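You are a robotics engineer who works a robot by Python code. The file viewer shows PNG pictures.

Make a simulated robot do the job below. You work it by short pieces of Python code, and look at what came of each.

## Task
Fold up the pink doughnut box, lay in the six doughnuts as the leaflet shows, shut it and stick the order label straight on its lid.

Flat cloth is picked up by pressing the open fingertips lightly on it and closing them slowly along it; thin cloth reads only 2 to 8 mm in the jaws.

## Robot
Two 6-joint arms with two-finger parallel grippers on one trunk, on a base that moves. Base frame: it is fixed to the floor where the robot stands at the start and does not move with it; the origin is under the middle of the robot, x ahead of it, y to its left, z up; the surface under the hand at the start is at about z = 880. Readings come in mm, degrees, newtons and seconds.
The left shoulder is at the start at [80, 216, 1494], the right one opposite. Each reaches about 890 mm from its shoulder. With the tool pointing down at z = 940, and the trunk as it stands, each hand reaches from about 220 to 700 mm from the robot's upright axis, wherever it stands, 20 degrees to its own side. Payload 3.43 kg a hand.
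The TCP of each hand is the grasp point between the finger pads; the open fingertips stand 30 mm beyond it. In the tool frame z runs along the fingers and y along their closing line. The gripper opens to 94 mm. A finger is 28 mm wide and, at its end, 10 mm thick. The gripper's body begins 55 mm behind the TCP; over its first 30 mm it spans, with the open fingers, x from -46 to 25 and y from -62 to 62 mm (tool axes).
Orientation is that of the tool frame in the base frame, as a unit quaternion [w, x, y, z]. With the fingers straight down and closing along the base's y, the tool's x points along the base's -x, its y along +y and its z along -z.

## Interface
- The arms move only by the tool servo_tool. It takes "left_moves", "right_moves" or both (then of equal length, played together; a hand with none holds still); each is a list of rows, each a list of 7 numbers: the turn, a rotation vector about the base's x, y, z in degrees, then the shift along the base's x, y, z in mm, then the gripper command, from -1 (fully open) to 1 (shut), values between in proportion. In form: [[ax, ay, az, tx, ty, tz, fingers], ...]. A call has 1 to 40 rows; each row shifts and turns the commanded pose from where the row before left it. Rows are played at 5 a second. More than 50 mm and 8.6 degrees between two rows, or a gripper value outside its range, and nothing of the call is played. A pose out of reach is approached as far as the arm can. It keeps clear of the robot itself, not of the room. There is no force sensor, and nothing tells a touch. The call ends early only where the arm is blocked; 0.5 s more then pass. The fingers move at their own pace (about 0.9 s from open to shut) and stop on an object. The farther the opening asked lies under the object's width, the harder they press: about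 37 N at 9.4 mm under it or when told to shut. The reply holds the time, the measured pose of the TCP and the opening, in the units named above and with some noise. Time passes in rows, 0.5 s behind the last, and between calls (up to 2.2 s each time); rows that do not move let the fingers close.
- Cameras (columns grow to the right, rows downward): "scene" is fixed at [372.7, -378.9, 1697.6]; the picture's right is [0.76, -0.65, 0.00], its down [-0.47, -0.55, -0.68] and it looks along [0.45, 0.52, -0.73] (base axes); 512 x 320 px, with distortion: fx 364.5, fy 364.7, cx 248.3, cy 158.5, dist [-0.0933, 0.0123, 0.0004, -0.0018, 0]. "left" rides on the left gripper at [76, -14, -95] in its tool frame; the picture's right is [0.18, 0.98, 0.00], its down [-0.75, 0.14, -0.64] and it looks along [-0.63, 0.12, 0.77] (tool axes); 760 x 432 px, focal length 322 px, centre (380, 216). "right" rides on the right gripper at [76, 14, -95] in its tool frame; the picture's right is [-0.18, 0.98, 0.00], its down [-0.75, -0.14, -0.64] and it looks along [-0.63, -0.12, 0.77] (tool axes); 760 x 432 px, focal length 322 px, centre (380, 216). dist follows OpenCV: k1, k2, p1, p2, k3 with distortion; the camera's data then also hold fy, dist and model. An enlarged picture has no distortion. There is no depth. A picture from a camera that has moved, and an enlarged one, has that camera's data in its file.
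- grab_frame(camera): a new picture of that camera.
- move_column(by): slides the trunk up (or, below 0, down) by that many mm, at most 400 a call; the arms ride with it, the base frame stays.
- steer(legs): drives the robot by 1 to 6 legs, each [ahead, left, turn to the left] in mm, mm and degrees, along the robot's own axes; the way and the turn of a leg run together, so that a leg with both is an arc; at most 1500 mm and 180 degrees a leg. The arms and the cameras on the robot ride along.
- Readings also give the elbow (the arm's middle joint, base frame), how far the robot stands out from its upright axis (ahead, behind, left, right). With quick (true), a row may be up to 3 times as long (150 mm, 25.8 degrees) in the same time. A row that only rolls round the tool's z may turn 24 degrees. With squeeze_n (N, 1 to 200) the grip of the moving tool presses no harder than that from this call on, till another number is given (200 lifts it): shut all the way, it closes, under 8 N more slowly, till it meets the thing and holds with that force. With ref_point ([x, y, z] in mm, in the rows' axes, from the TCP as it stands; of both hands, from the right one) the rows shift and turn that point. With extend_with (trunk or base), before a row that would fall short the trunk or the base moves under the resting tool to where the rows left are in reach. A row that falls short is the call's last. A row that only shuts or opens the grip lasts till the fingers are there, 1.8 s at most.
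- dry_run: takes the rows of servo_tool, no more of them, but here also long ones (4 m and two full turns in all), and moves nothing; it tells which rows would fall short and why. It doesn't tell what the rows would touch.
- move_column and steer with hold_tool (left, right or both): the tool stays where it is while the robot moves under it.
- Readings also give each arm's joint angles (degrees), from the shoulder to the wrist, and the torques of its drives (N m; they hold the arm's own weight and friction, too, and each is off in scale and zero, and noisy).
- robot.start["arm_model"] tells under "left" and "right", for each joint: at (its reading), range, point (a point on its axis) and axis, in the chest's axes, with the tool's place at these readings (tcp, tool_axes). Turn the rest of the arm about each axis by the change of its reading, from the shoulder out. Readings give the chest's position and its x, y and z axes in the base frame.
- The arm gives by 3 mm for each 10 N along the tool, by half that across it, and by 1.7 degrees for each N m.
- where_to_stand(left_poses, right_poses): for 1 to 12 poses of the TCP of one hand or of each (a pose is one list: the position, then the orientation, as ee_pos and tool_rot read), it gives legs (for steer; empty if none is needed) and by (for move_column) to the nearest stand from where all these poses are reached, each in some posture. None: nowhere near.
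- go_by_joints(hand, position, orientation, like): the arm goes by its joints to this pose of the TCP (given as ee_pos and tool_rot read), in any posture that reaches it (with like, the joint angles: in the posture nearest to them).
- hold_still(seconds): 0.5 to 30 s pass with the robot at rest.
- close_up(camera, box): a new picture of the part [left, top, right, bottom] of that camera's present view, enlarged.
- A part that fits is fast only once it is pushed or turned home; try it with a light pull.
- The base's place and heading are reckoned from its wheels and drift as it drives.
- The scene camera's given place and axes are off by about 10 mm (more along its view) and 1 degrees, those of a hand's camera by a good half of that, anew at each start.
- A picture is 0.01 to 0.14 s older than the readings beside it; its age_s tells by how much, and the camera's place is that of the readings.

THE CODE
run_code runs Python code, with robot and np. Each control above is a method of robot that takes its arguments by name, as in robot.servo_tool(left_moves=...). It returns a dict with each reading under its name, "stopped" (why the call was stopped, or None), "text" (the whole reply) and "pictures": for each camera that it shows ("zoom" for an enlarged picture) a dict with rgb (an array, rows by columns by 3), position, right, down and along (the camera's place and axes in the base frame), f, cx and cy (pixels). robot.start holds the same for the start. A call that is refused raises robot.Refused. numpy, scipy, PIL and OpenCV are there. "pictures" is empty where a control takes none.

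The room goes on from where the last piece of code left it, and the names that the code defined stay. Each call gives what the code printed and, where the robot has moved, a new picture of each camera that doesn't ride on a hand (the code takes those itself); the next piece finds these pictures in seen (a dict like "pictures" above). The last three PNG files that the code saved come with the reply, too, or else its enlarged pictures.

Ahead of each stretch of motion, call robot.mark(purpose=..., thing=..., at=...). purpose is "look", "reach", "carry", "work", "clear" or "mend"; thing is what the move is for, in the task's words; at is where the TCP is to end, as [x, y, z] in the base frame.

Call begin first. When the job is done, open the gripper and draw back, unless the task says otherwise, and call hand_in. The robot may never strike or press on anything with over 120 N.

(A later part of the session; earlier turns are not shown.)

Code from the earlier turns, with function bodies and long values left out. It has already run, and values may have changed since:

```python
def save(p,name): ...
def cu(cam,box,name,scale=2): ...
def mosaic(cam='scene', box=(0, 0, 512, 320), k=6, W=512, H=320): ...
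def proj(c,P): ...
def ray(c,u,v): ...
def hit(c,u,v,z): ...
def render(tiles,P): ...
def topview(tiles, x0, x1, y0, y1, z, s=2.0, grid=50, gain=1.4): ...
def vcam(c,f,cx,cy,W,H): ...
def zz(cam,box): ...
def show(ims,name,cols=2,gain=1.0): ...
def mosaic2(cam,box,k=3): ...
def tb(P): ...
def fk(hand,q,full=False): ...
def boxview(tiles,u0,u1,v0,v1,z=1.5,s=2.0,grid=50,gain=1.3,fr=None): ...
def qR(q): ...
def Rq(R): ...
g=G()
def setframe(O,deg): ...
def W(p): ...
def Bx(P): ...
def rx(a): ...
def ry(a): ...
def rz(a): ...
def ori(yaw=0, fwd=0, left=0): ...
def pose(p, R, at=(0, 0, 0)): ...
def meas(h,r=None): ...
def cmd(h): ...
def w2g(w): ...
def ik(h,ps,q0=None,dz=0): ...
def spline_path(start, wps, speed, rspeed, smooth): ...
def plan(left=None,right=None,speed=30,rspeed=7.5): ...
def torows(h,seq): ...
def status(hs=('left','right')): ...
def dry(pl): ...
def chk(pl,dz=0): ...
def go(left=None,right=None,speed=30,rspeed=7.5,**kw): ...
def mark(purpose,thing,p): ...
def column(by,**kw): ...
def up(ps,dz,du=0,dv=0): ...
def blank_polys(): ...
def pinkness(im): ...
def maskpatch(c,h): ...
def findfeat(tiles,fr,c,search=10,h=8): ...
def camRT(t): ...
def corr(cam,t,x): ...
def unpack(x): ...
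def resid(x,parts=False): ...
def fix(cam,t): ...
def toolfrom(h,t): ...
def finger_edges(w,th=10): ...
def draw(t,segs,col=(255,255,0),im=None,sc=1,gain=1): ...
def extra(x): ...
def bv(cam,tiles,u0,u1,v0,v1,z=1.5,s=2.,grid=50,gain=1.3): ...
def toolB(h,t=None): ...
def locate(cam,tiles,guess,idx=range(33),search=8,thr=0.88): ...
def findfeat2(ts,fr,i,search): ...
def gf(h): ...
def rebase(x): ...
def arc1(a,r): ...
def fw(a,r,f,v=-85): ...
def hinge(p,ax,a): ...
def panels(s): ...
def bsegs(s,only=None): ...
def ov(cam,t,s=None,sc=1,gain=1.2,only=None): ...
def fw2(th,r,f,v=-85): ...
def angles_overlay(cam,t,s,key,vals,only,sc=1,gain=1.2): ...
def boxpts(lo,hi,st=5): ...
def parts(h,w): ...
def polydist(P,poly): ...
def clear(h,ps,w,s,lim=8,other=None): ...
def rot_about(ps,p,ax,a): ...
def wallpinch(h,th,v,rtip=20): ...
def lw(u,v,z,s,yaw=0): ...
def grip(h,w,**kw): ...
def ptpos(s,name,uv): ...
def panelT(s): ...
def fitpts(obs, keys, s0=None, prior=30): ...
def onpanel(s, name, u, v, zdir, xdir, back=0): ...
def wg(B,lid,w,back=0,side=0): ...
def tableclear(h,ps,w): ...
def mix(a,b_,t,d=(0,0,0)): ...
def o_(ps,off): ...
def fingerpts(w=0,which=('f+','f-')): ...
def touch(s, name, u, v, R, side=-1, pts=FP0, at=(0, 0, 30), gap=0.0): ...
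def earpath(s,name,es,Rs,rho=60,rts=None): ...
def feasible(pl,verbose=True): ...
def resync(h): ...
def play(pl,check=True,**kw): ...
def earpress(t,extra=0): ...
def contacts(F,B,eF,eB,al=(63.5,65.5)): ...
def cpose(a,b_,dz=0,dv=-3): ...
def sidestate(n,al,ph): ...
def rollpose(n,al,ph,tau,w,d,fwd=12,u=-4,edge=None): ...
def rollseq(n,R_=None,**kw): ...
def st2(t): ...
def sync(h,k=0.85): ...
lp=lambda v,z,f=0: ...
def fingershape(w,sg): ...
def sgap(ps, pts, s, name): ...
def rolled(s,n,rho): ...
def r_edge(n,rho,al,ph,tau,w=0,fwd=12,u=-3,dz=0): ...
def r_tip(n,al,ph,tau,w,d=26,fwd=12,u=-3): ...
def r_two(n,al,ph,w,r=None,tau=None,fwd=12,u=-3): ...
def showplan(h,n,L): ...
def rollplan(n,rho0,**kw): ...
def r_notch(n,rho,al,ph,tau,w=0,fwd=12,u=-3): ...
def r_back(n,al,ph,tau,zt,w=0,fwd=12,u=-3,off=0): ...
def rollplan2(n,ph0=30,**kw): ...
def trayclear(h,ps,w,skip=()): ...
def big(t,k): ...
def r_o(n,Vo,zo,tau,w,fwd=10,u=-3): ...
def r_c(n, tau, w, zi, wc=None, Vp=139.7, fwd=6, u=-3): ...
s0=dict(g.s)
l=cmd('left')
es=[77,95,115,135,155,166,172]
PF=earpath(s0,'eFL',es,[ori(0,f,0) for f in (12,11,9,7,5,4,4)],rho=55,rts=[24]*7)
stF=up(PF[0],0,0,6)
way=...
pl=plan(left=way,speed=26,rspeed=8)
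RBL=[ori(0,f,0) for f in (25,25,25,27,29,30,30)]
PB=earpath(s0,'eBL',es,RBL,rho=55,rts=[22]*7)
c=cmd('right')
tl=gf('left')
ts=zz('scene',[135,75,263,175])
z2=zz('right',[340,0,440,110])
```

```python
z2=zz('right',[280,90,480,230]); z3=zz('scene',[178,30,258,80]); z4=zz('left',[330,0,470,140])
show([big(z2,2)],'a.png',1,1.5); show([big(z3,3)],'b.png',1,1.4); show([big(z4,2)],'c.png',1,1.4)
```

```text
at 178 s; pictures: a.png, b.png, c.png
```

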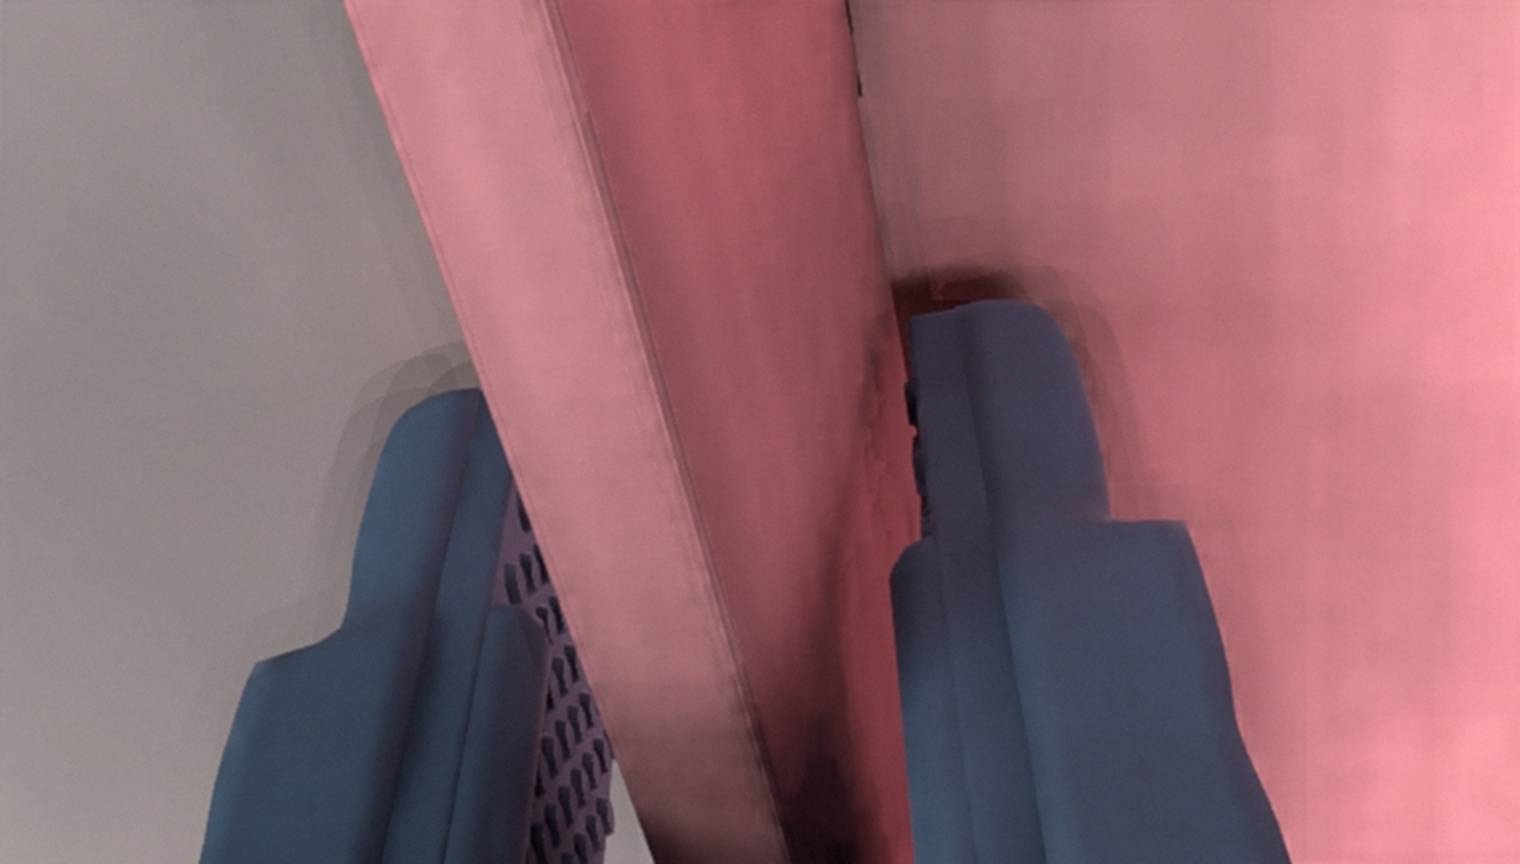

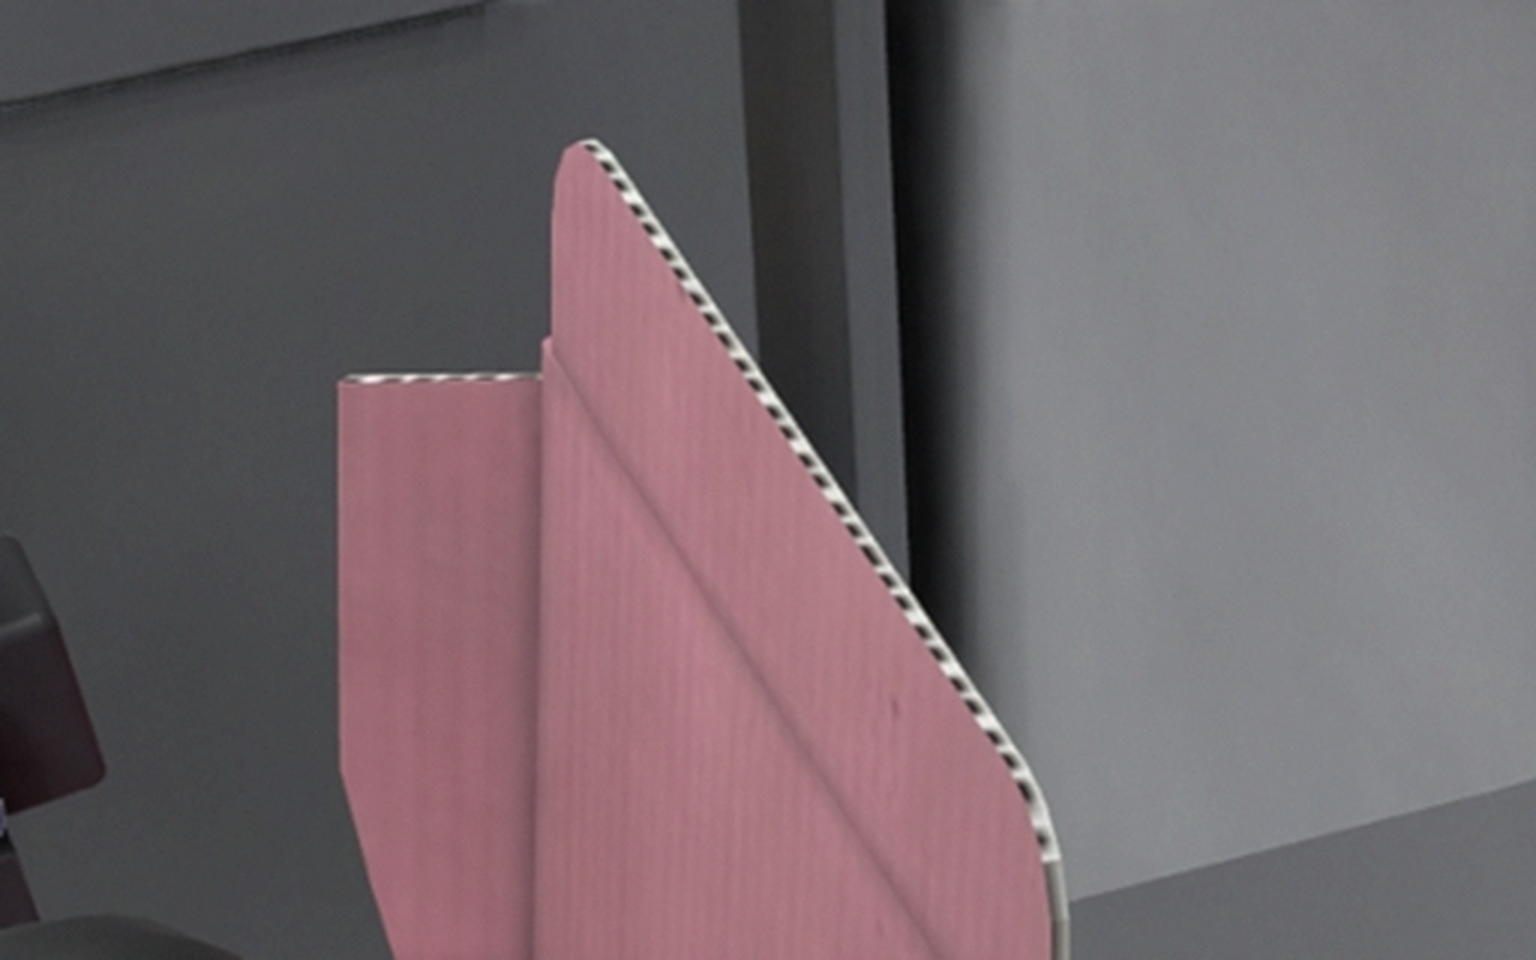

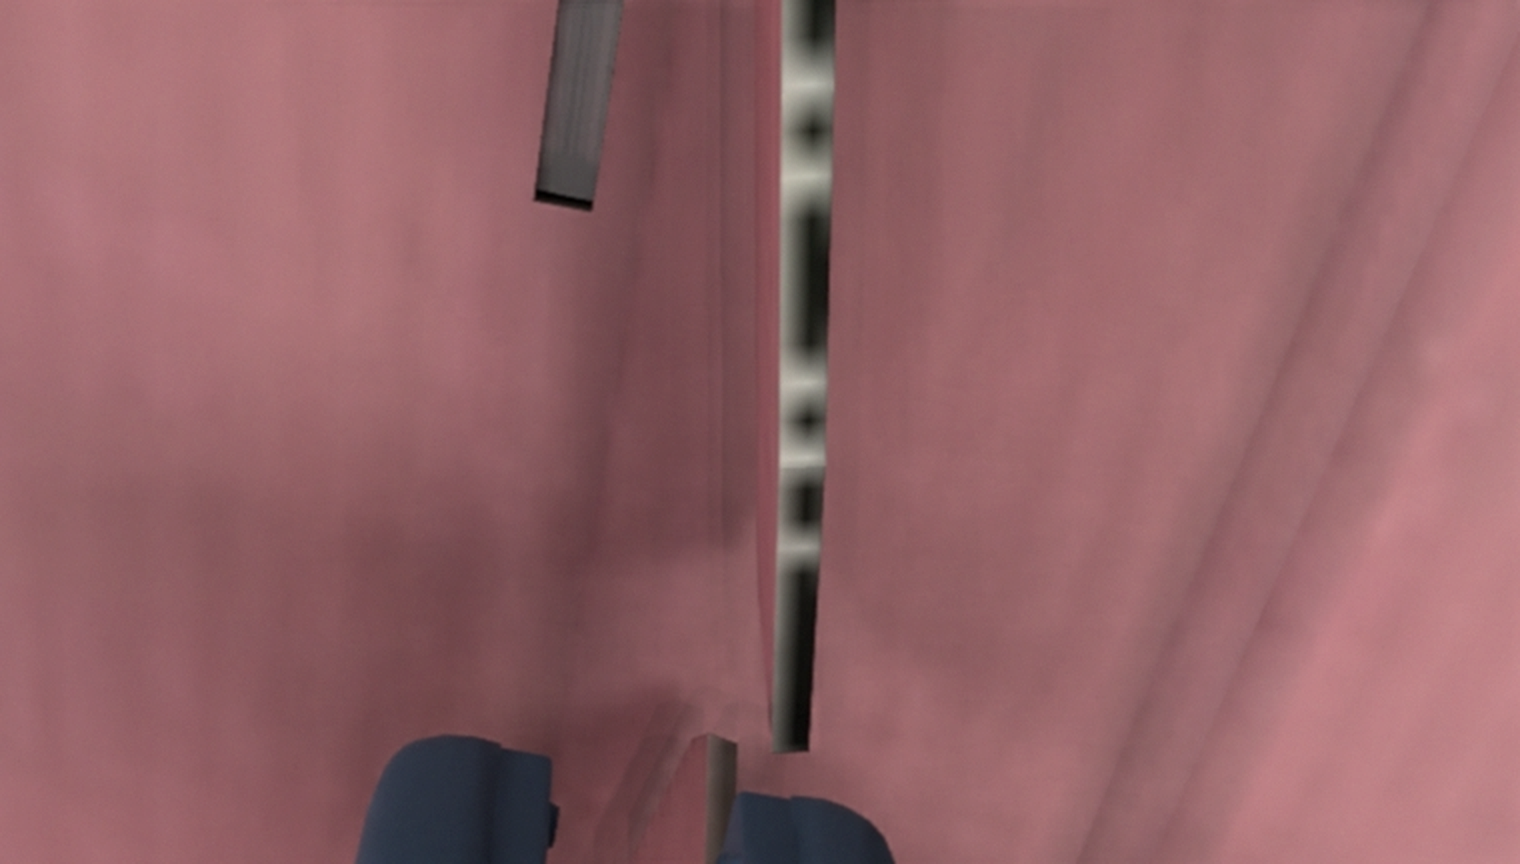

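```python
obs=[('left',z4,2,[('eFL',(-124.3,218),(791,750)),('eFL',(-136,193.5),(803,467)),('base',(-29.2,129.5,1.2),(564,204)),('eBL',(96.5,218),(721,740))]),
 ('left',tl,2,[('iL',(-63,249.5,1.2),(1332,56)),('iL',(-31.5,249.5,1.2),(1219,201)),('iL',(83.6,246.8,1.2),(990,486)),('iL',(31.5,249.5,1.2),(1072,390))]),
 ('scene',ts,3,[('iL',(-83.6,246.8),(304,160)),('iL',(83.6,246.8),(722,70)),('F',(-142,-133.5),(499,770)),('wR',(295.5,-169),(1143,293)),('lid',(317,-125.5),(1100,150)),('sR',(90.5,-135.7),(1070,742)),('sR',(-90.5,-135.7),(535,890))]),
 ('scene',z3,3,[('wL',(295.5,169),(340,381)),('wL',(218,169),(342,768)),('lid',(317,125.5),(546,341))])]
s1=fitpts(obs,['u','v','yaw','z','F','B','lid','eFL','eBL','iL','wL','wR'],{**g.s,'F':85,'B':85,'iL':26})
show([ov('left',tl,s1,sc=2)],'a.png',1); show([ov('scene',ts,s1,sc=3)],'b.png',1)
```

```text
{'u': 1.26, 'v': 5.39, 'yaw': 0.68, 'z': -3.71, 'F': 84.79, 'B': 83.47, 'lid': 0.92, 'eFL': 79.77, 'eBL': 80.92, 'iL': 35.57, 'wL': 37.77, 'wR': 1.84} res [-0.4  0.   0.6  0.3  3.2  0.3 -0.   0.1 -1.2 -0.9 -1.3 -0.2 -1.   0.1 -0.8  0.1 -0.9  2.3 -0.2  1.4 -0.1 -0.1 -0.1 -0.5 -0.2 -1.5 -1.8 -1.6  0.1 -1.4 -0.1
 -0.4 -0.1  0.   0.2  0.3]
at 178 s; pictures: a.png, b.png
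```

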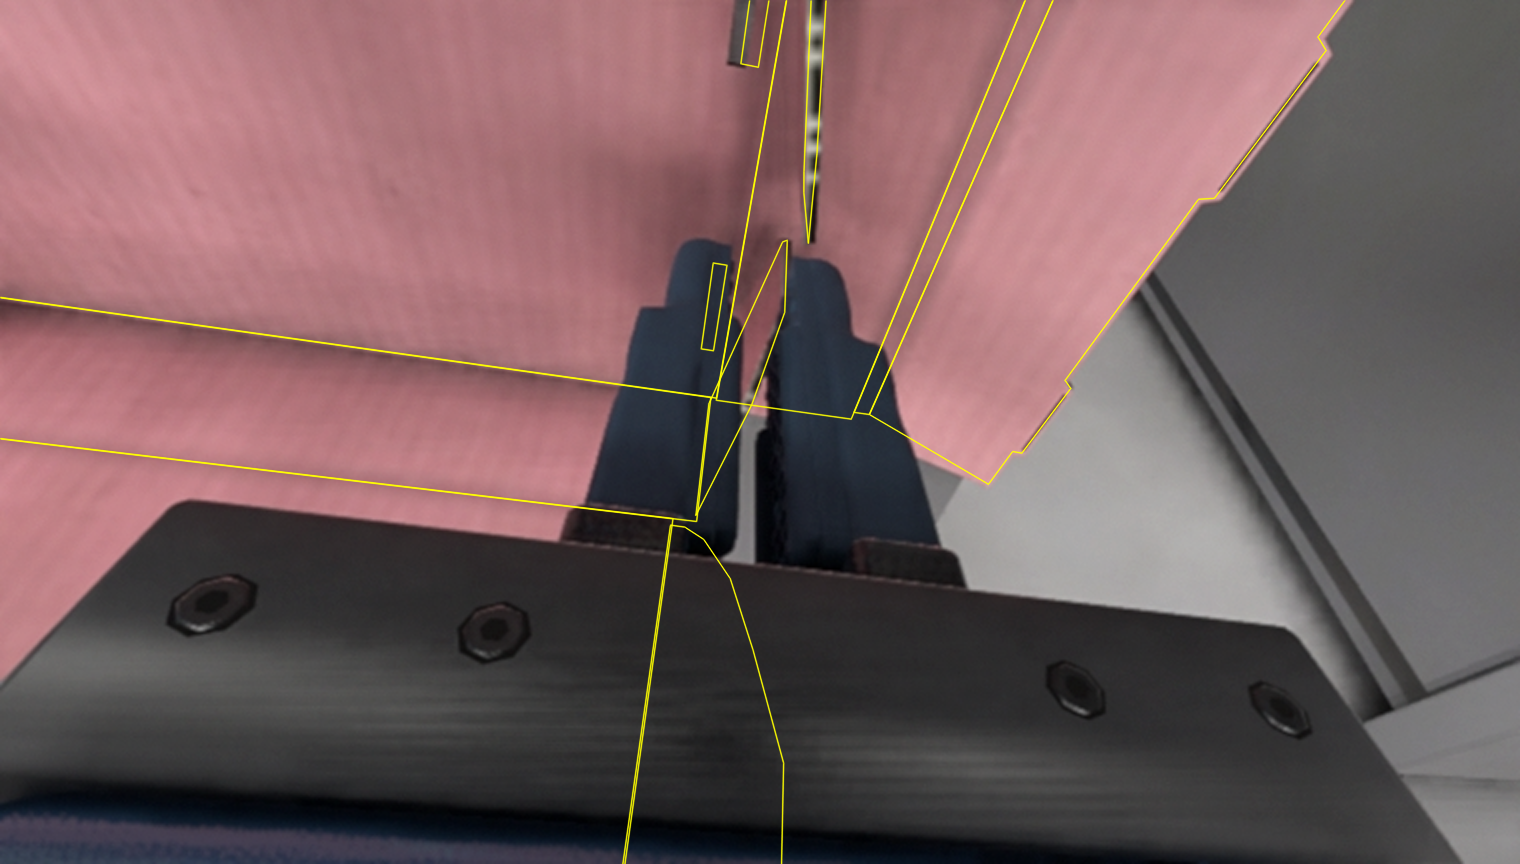

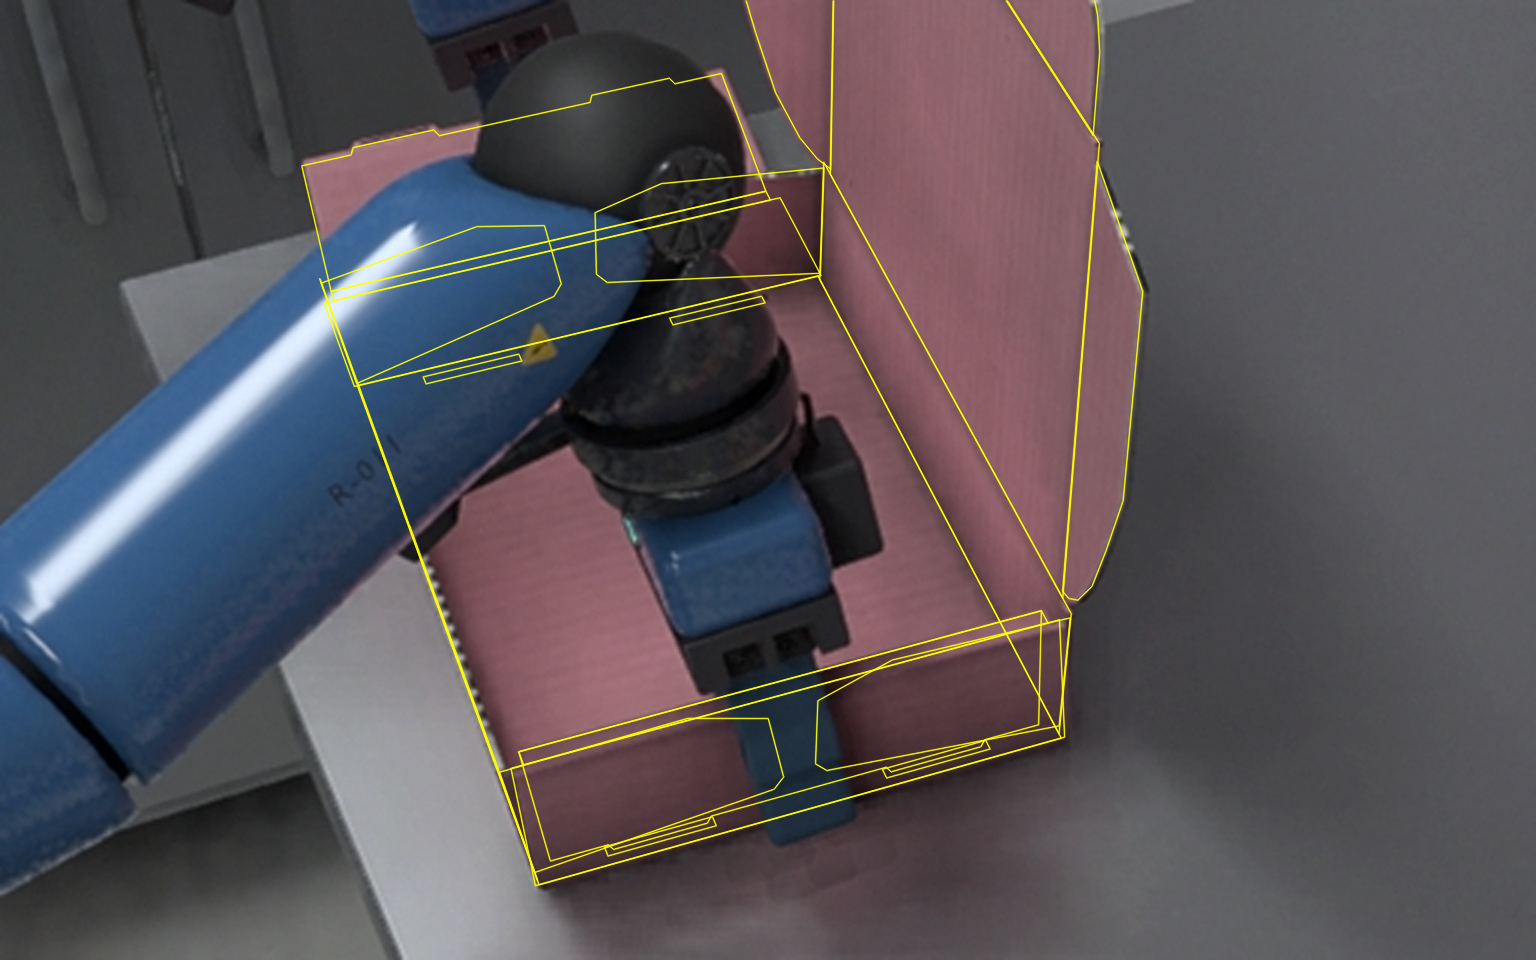

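```python
obs2=obs+[('left',tl,2,[('sL',(90.5,135.7+15),(745,413))])]
s1=fitpts(obs,['u','v','yaw','F','B','lid','eFL','eBL','iL','sL','wL','wR'],{**g.s,'F':85,'B':85,'iL':20,'z':-1})
s2=fitpts(obs,['u','v','yaw','z','F','B','lid','eFL','eBL','iL','sL','wL','wR'],{**g.s,'F':85,'B':85,'iL':20,'z':-1})
z5=zz('scene',[150,75,205,110]); z6=zz('left',[400,100,560,260])
show([ov('left',tl,s1,sc=2)],'a.png',1); show([ov('scene',z5,s1,sc=3,gain=1.6)],'b.png',1); show([ov('left',z6,s1,sc=2)],'c.png',1)
```

```text
{'u': 0.89, 'v': 1.0, 'yaw': 0.53, 'F': 85.11, 'B': 85.42, 'lid': -1.29, 'eFL': 76.53, 'eBL': 77.9, 'iL': 13.78, 'sL': 8.08, 'wL': 37.44, 'wR': 1.39} res [ 0.2  0.6 -0.2  0.8 -1.2  0.4 -0.1  0.2  0.1 -0.3 -0.   0.2 -0.1  0.8  0.4  0.5 -1.   1.2 -0.2  0.6 -0.   0.9  0.1  0.4 -0.3 -0.9 -1.  -0.3  0.  -0.1 -0.
 -0.7 -0.4 -0.   0.3  0.1]
{'u': 1.16, 'v': 2.17, 'yaw': 0.58, 'z': -2.21, 'F': 84.84, 'B': 84.93, 'lid': -0.66, 'eFL': 77.4, 'eBL': 78.65, 'iL': 18.72, 'sL': 6.48, 'wL': 37.2, 'wR': 1.45} res [ 0.   0.4  0.   0.5 -0.   0.3 -0.   0.  -0.  -0.2 -0.1  0.3  0.   0.7  0.4  0.5 -0.9  1.3 -0.2  0.6  0.1  1.   0.1  0.5 -0.3 -0.7 -1.  -0.4  0.3 -0.2  0.1
 -0.3 -0.1  0.3  0.2  0.6]
at 178 s; pictures: a.png, b.png, c.png
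```

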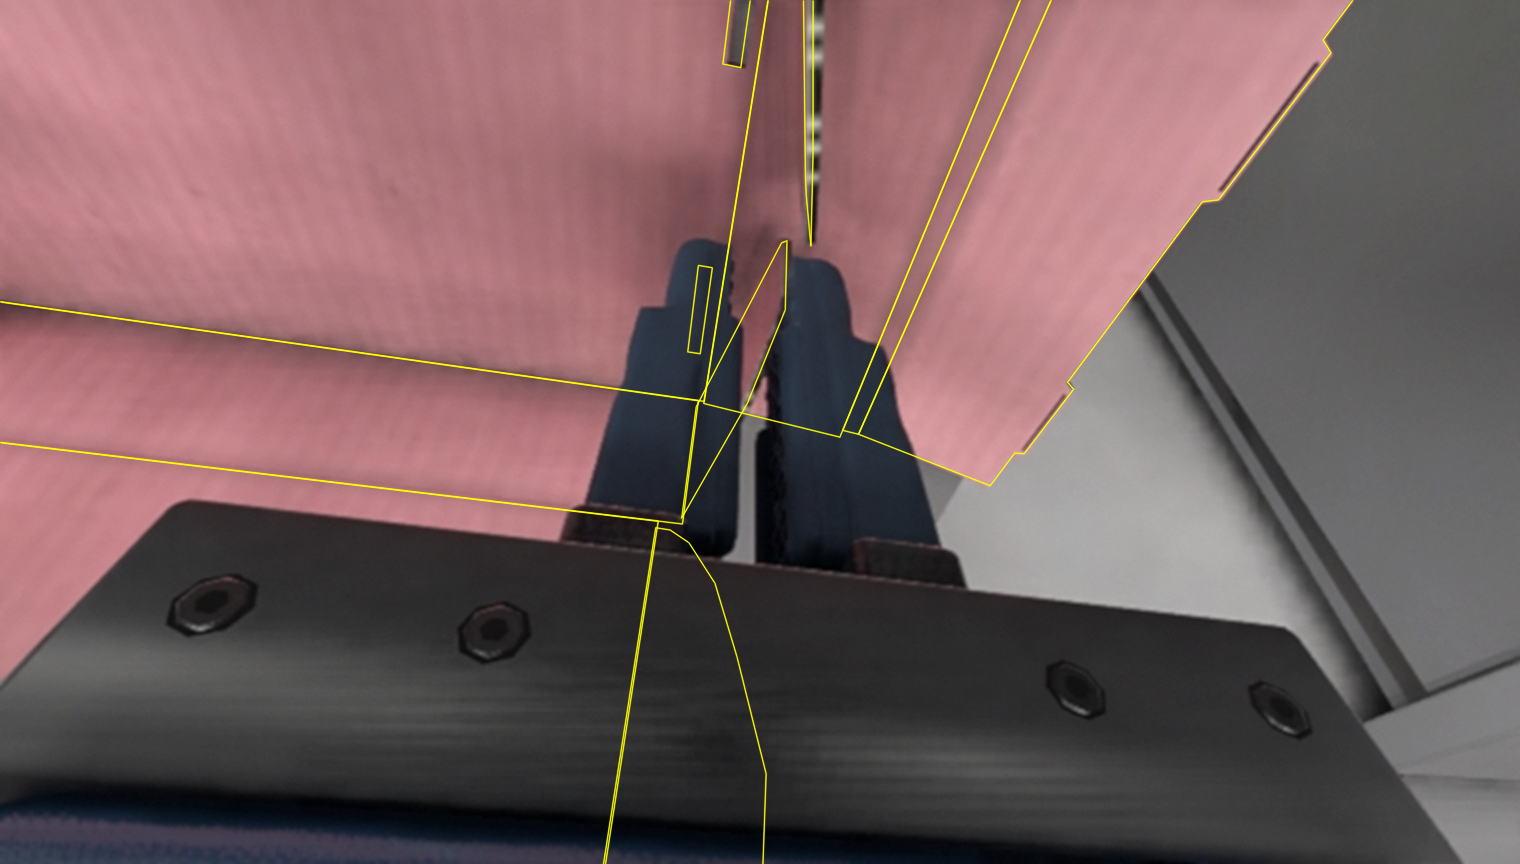

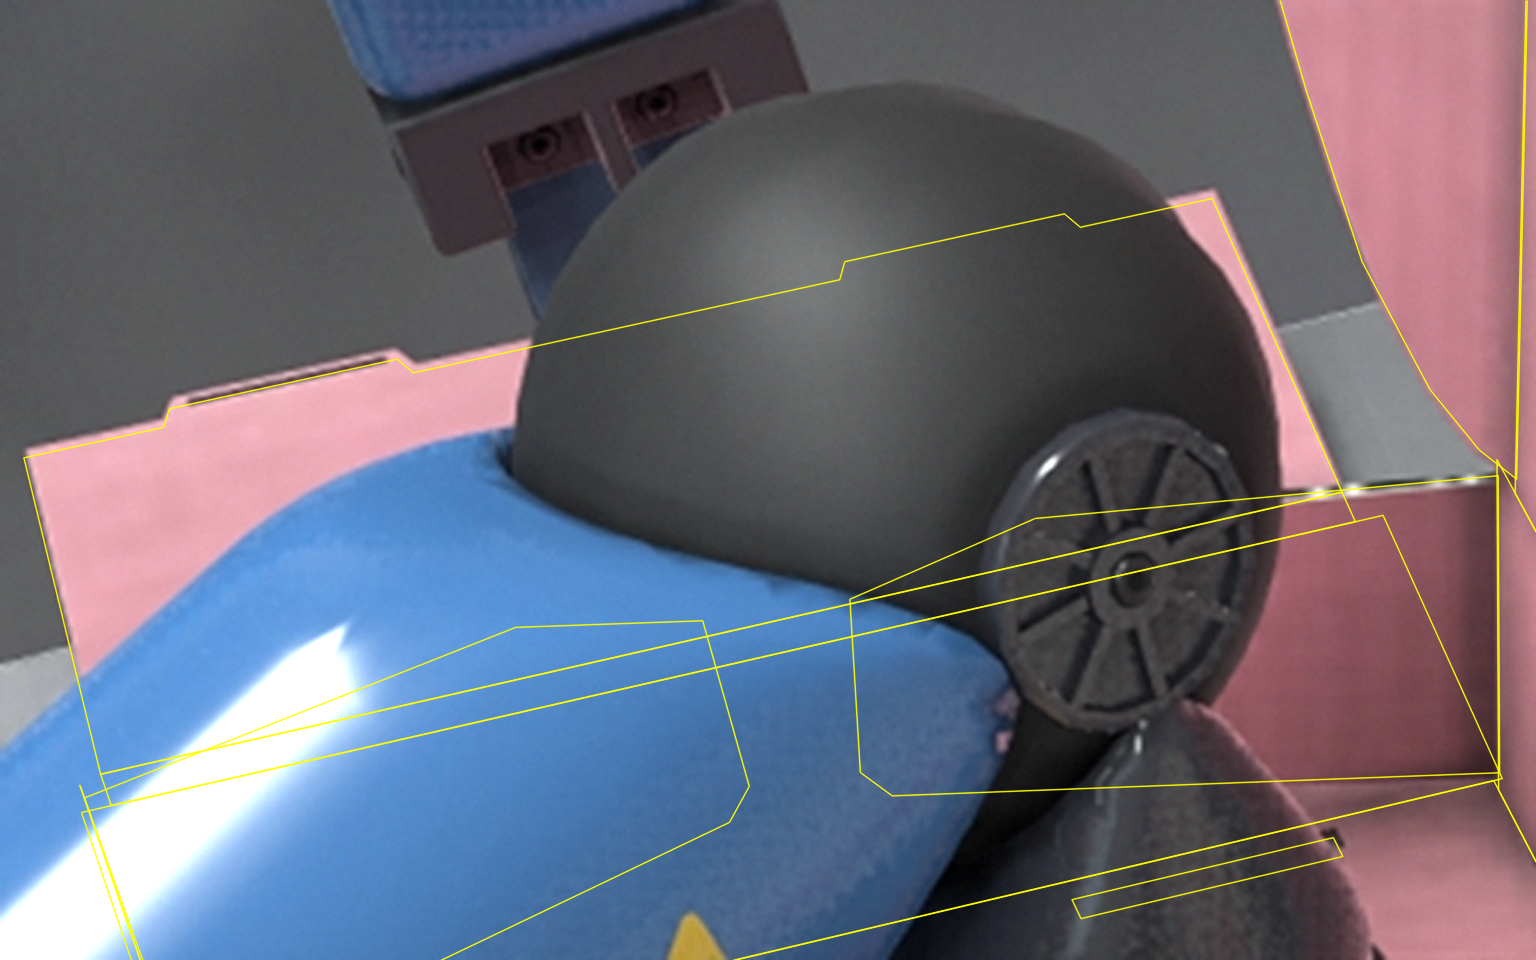

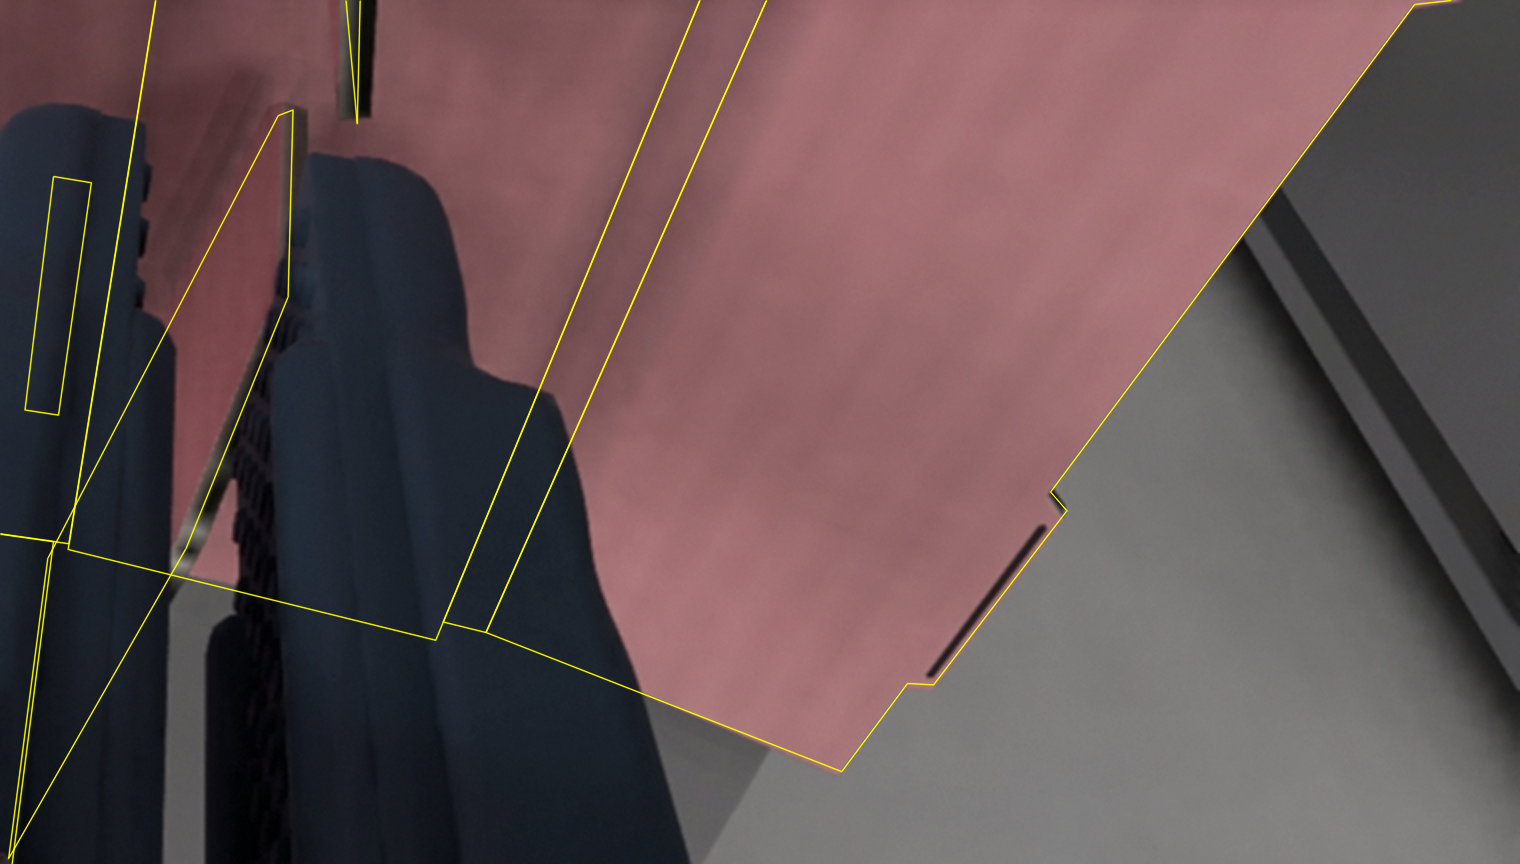

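```python
rebase([1.0,1.6,0.55]); g.s.update(F=85,B=85,lid=-1,eFL=77,eBL=78,sL=7.5,tL=7.5,iL=7.5,wL=37,wR=1.4)
n='L'
A=[r_back(n,7.5,15,38,14,fwd=8),r_back(n,18,24,42,14,fwd=10),r_tip(n,28,34,47,0,d=37),r_tip(n,36,44,51,12,d=36),r_tip(n,44,53,55,24,d=35),r_tip(n,53,62,59,36,d=34)]
_,B_,C=rollplan2('L')
showplan('left','L',A+B_+C)
a0=A[0][0]
way=[(pose([-4,215,62],ori(0,10,-22),(0,0,30)),0),(up(a0,32,0,20),0),(up(a0,8,0,14),0,16),(up(a0,0,0,5),0,10),(up(a0,2,0,-1),0,10)]
pl=plan(left=way,speed=28,rspeed=8); feasible(pl)
for ps,w in pl['left']: print((ps[0]+ps[1]@[0,0,30]).round(),round(w), clear('left',ps,w,g.s,8))
show([ts],'a.png',1)
```

```text
8 15 tau 38 0 P [242.   11.2] O [242.   11.2] [  70.   38. -103.] 0.0 ['hands 314'] body z 42
18 24 tau 42 0 P [229.2  37.3] O [229.2  37.3] [  75.   43. -105.] 0.0 ['hands 296'] body z 60
28 34 tau 47 0 P [212.1  54.7] O [212.1  54.7] [  78.   48. -106.] 0.0 ['hands 277'] body z 68
36 44 tau 51 12 P [196.4  65.4] O [204.  56.] [  77.   52. -106.] 0.0 ['hands 260'] body z 68
44 53 tau 55 24 P [180.1  72.1] O [193.9  52.4] [  75.   56. -106.] 0.0 ['hands 243'] body z 63
53 62 tau 59 36 P [162.   75.7] O [180.5  44.8] [  73.   59. -105.] 0.0 ['hands 225'] body z 54
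62 75 tau 66 40 P [142.8  76. ] O [159.4  39.6] [  69.   64. -104.] 0.0 ['hands 207'] body z 41
71 82 tau 50 40 P [127.4  73.7] O [152.9  42.9] [  84.   52. -102.] 0.0 ['hands 190'] body z 66
81 90 tau 34 40 P [111.9  67.6] O [145.1  45.3] [  96.   37. -101.] 0.0 ['hands 175'] body z 91
89 98 tau 18 40 P [100.6  58.8] O [138.5  46.2] [ 102.   20. -101.] 0.0 ['hands 158'] body z 109
90 112 tau 10 36 P [101.6  50.5] O [137.   44.2] [ 103.   11. -100.] 0.0 ['hands 144'] body z 115
90 126 tau 5 32 P [104.9  43.5] O [136.8  40.7] [103.   5. -99.] 0.0 ['hands 132'] body z 115
90 138 tau 2 29 P [109.  38.] O [138.  37.] [102.   2. -99.] 0.0 ['hands 123'] body z 113
90 147 tau 0 29 P [109.7  31. ] O [138.7  31. ] [101.  -0. -98.] 0.0 ['hands 115'] body z 109
90 153 tau 0 29 P [109.8  22.7] O [138.8  22.7] [100.  -0. -96.] 0.0 ['hands 115'] body z 101
90 156 tau 0 29 P [109.8  17.5] O [138.8  17.5] [ 99.  -0. -95.] 0.0 ['hands 115'] body z 95
left 9 rows; ik err 0.0 margin 7 min [   4   12    0   69    8 -108  -24] max [  28   24    0  103   38 -103   -5]
[ -5. 163.  66.] 7 []
[ -5. 187.  64.] 4 []
[ -4. 210.  62.] 1 []
[ -3. 231.  55.] 0 []
[ -2. 253.  47.] 0 []
[ -1. 260.  35.] 0 []
[ -1. 256.  20.] 0 ['f-~iL 6']
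[ -1. 249.  13.] 0 ['f+~table 6', 'f-~iL 4']
[ -1. 241.  13.] 0 ['f+~iL 8', 'f+~table 6', 'f-~iL -1']
at 178 s; pictures: a.png
```

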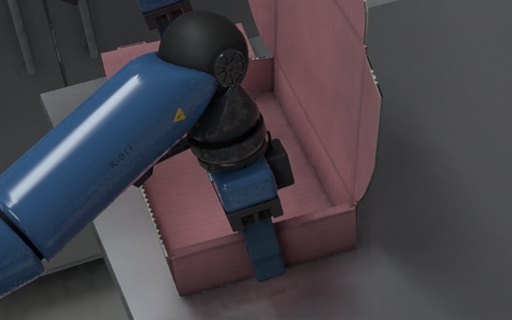

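```python
c=cmd('right')
mark('reach','pink doughnut box: left side wall',a0[0])
pl=plan(left=way[:2],speed=28,rspeed=8); k=len(pl['left'])
pl['right']=[(c,17),(c,9),(c,9),(c,9)]+[(up(c,-3),9)]*(k-4)
play(pl); status()
print(sync('left'))
tl=gf('left'); show([ov('left',tl,g.s,sc=2)],'a.png',1)
```

```text
left tcp [ -8.2 278.3  65.6] err [-2.9 -2.1 -1. ] rot err [-0.2 -0.1  0.1] w 0.0 q [29, 23, 0, 73, 38, -108, -22]
right tcp [  -6.4 -133.4   43. ] err [2.1 1.2 3.3] rot err [ 1.4 -0.  -0.1] w 14.5 q [-21, 13, 0, 92, -9, -103, 24]
[-1.9 -1.7 -1.1]
at 180 s; pictures: scene, a.png
```

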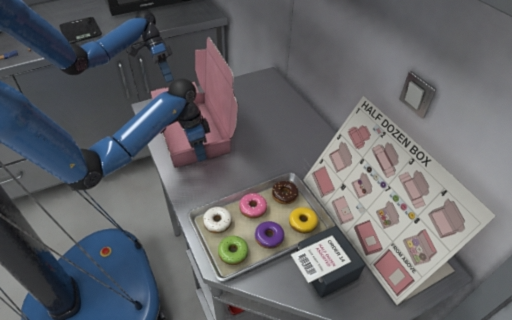

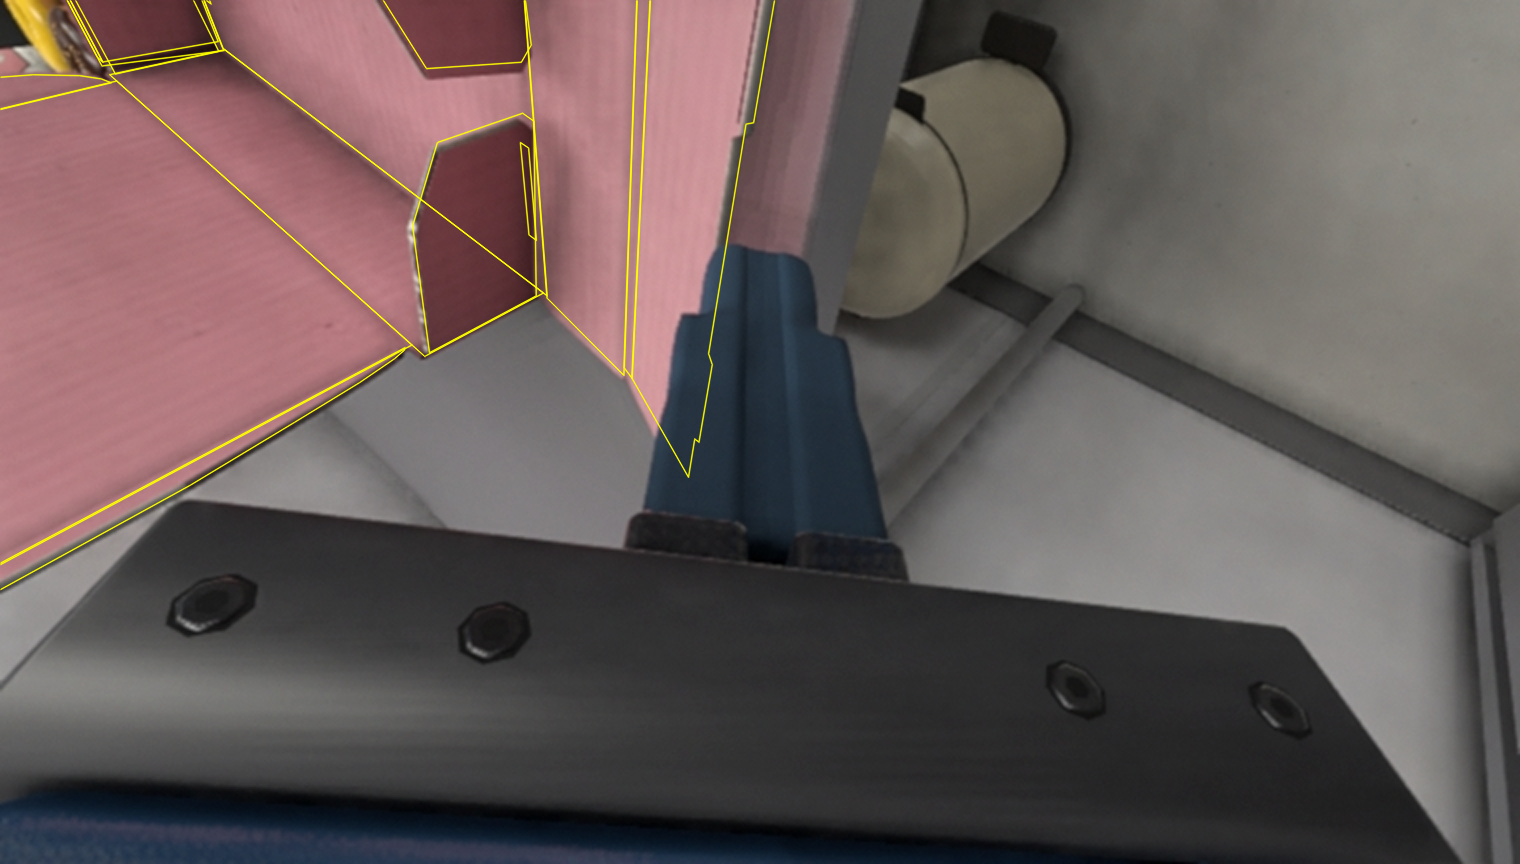

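```python
mark('work','pink doughnut box: left side wall',A[4][0][0])
go(left=way[2:]+[(p,w,13) for p,w,s in A[1:5]],rspeed=5)
tl=gf('left'); ts=zz('scene',[135,75,263,175]); s=A[4][2]
show([ov('left',tl,s,sc=2)],'a.png',1); show([ov('scene',ts,s,sc=3)],'b.png',1); status()
```

```text
left tcp [ -8.7 211.5  81.2] err [0.1 0.5 2.1] rot err [0.1 0.3 0.1] w 23.8 q [27, 18, 0, 76, 56, -106, -14]
left tcp [ -8.7 211.5  81.2] err [0.1 0.5 2.1] rot err [0.1 0.3 0.1] w 23.8 q [27, 18, 0, 76, 56, -106, -14]
right tcp [  -6.4 -133.5   43. ] err [2.  1.1 3.3] rot err [ 1.6 -0.1  0.3] w 14.5 q [-21, 13, 0, 93, -9, -103, 24]
at 182 s; pictures: scene, a.png, b.png
```

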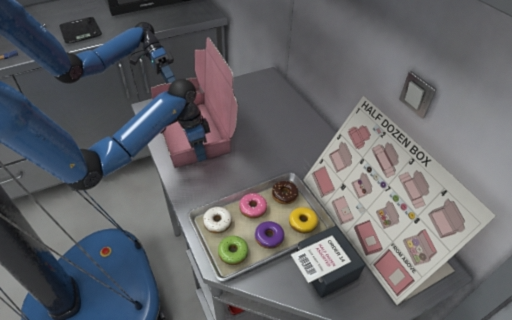

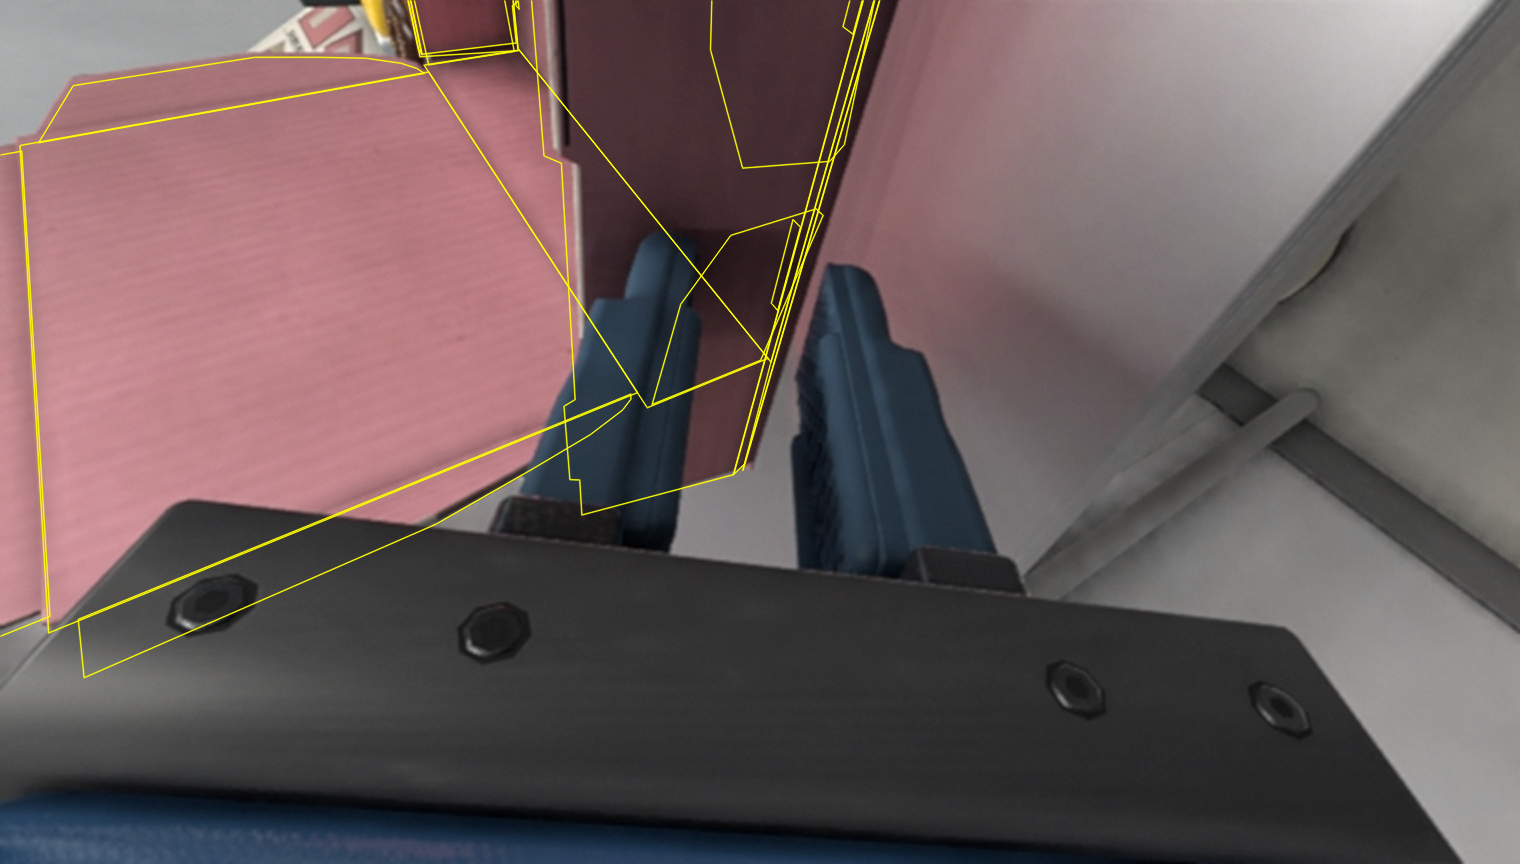

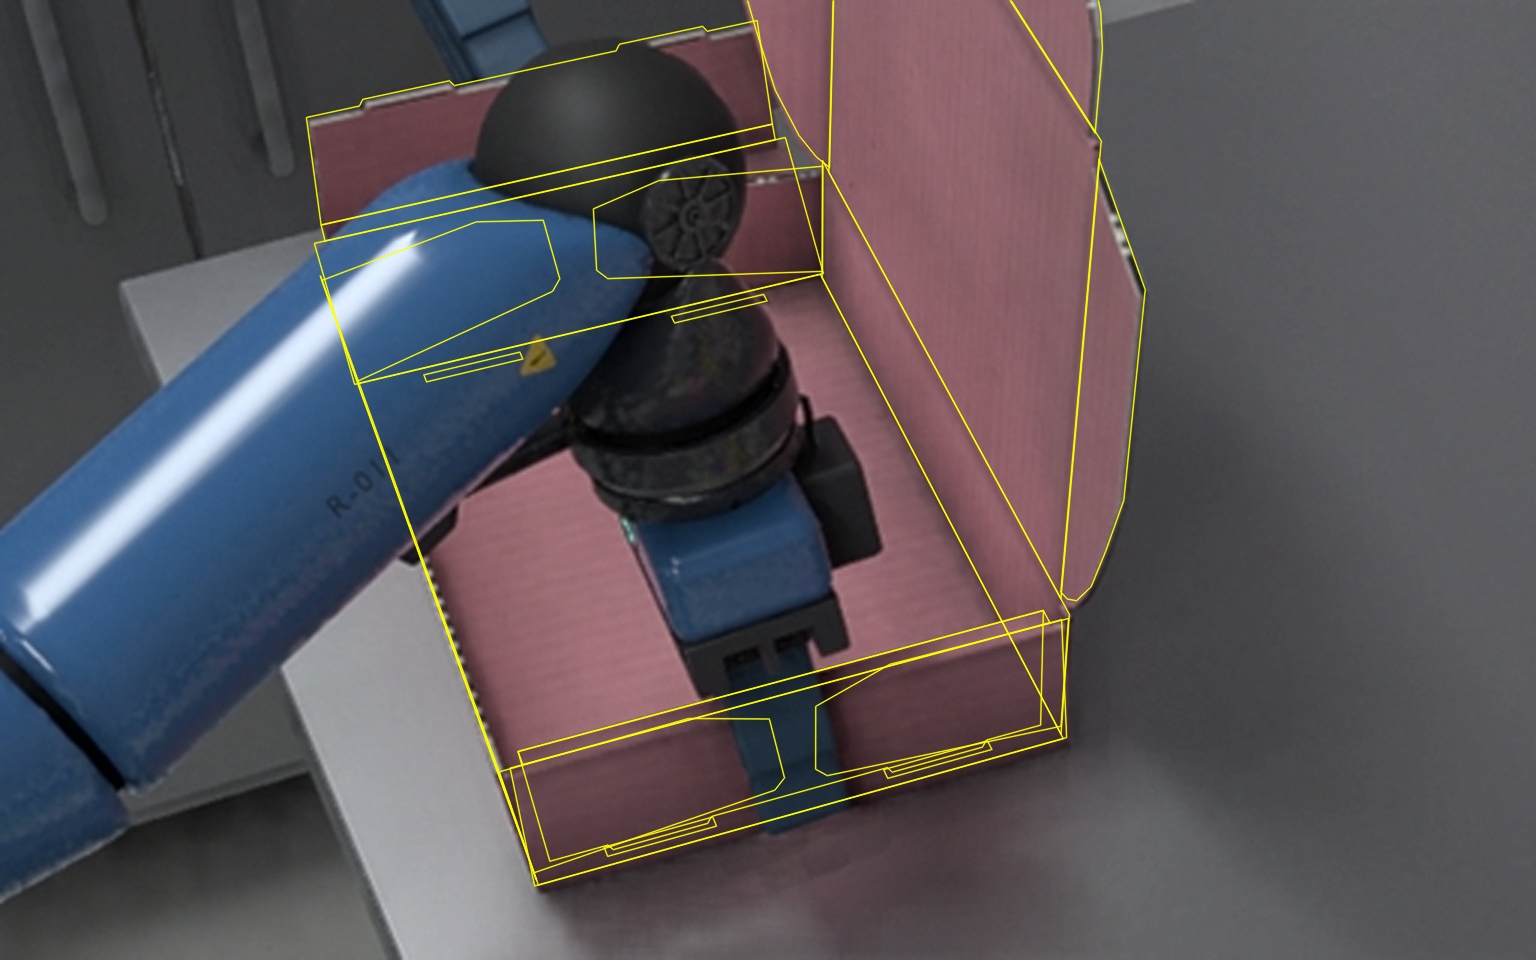

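```python
obs=[('left',tl,2,[('iL',(-31.5,249.5),(559,152)),('iL',(-30,246.8),(577,166)),('sL',(90.5,189.5,-1.2),(754,467)),('lid',(317,-125.5),(17,138)),('wR',(295.5,-169),(72,76)),('lid',(317,125.5),(42,624))]),
 ('scene',ts,3,[('iL',(-83.6,246.8),(308,122)),('iL',(83.6,246.8),(755,28)),('F',(-142,-133.5),(499,775)),('wR',(295.5,-169),(1140,298)),('lid',(317,-125.5),(1096,148)),('sR',(90.5,-135.7),(1068,743)),('sR',(-90.5,-135.7),(535,891)),('eBL',(140.3,133),(818,172))])]
s1=fitpts(obs,['u','v','yaw','z','B','iL','sL'],{**A[4][2],'z':-1})
def wingclear(s):
    pn=panels(s); P=pn['iL']; e=np.vstack([np.linspace(P[-1],P[-2],30),np.linspace(P[-2],P[-3],10)]); 
    E=np.vstack([np.linspace(pn[k][3],pn[k][4],12) for k in('eFL','eBL')]+[np.linspace(pn[k][4],pn[k][5],12) for k in('eFL','eBL')])
    return round(polydist(e,pn['wL']).min(),1),round(polydist(E,pn['iL']).min(),1)
for al,ph in ((53,62),(58,68),(42,53),(38,70),(34,85),(32,95),(32,102),(33,108),(36,112),(42,112),(50,109),(58,105),(65,102),(80,100),(89,101)):
    print(al,ph,wingclear(sidestate('L',al,ph)))
```

```text
{'u': -0.43, 'v': -1.94, 'yaw': 0.05, 'z': -0.48, 'B': 85.62, 'iL': 29.13, 'sL': 40.96} res [ 0.4  0.1  0.2 -1.  -0.4  0.2  0.3 -0.5 -0.8  1.1  0.7 -0.6 -0.8  0.4  0.3 -0.7 -0.  -0.  -0.2 -0.5 -0.5  0.2 -0.1 -0.1  0.1  0.2  1.4 -0.5]
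53 62 (np.float64(-1.1), np.float64(18.1))
58 68 (np.float64(-0.8), np.float64(13.8))
42 53 (np.float64(22.1), np.float64(25.9))
38 70 (np.float64(14.7), np.float64(25.7))
34 85 (np.float64(10.0), np.float64(22.9))
32 95 (np.float64(6.9), np.float64(18.0))
32 102 (np.float64(4.4), np.float64(13.2))
33 108 (np.float64(2.1), np.float64(8.6))
36 112 (np.float64(1.8), np.float64(4.8))
42 112 (np.float64(2.6), np.float64(3.0))
50 109 (np.float64(2.8), np.float64(2.9))
58 105 (np.float64(2.6), np.float64(3.4))
65 102 (np.float64(2.6), np.float64(3.7))
80 100 (np.float64(2.9), np.float64(4.8))
89 101 (np.float64(2.5), np.float64(5.2))
at 182 s; pictures: none, as the robot has not moved
```

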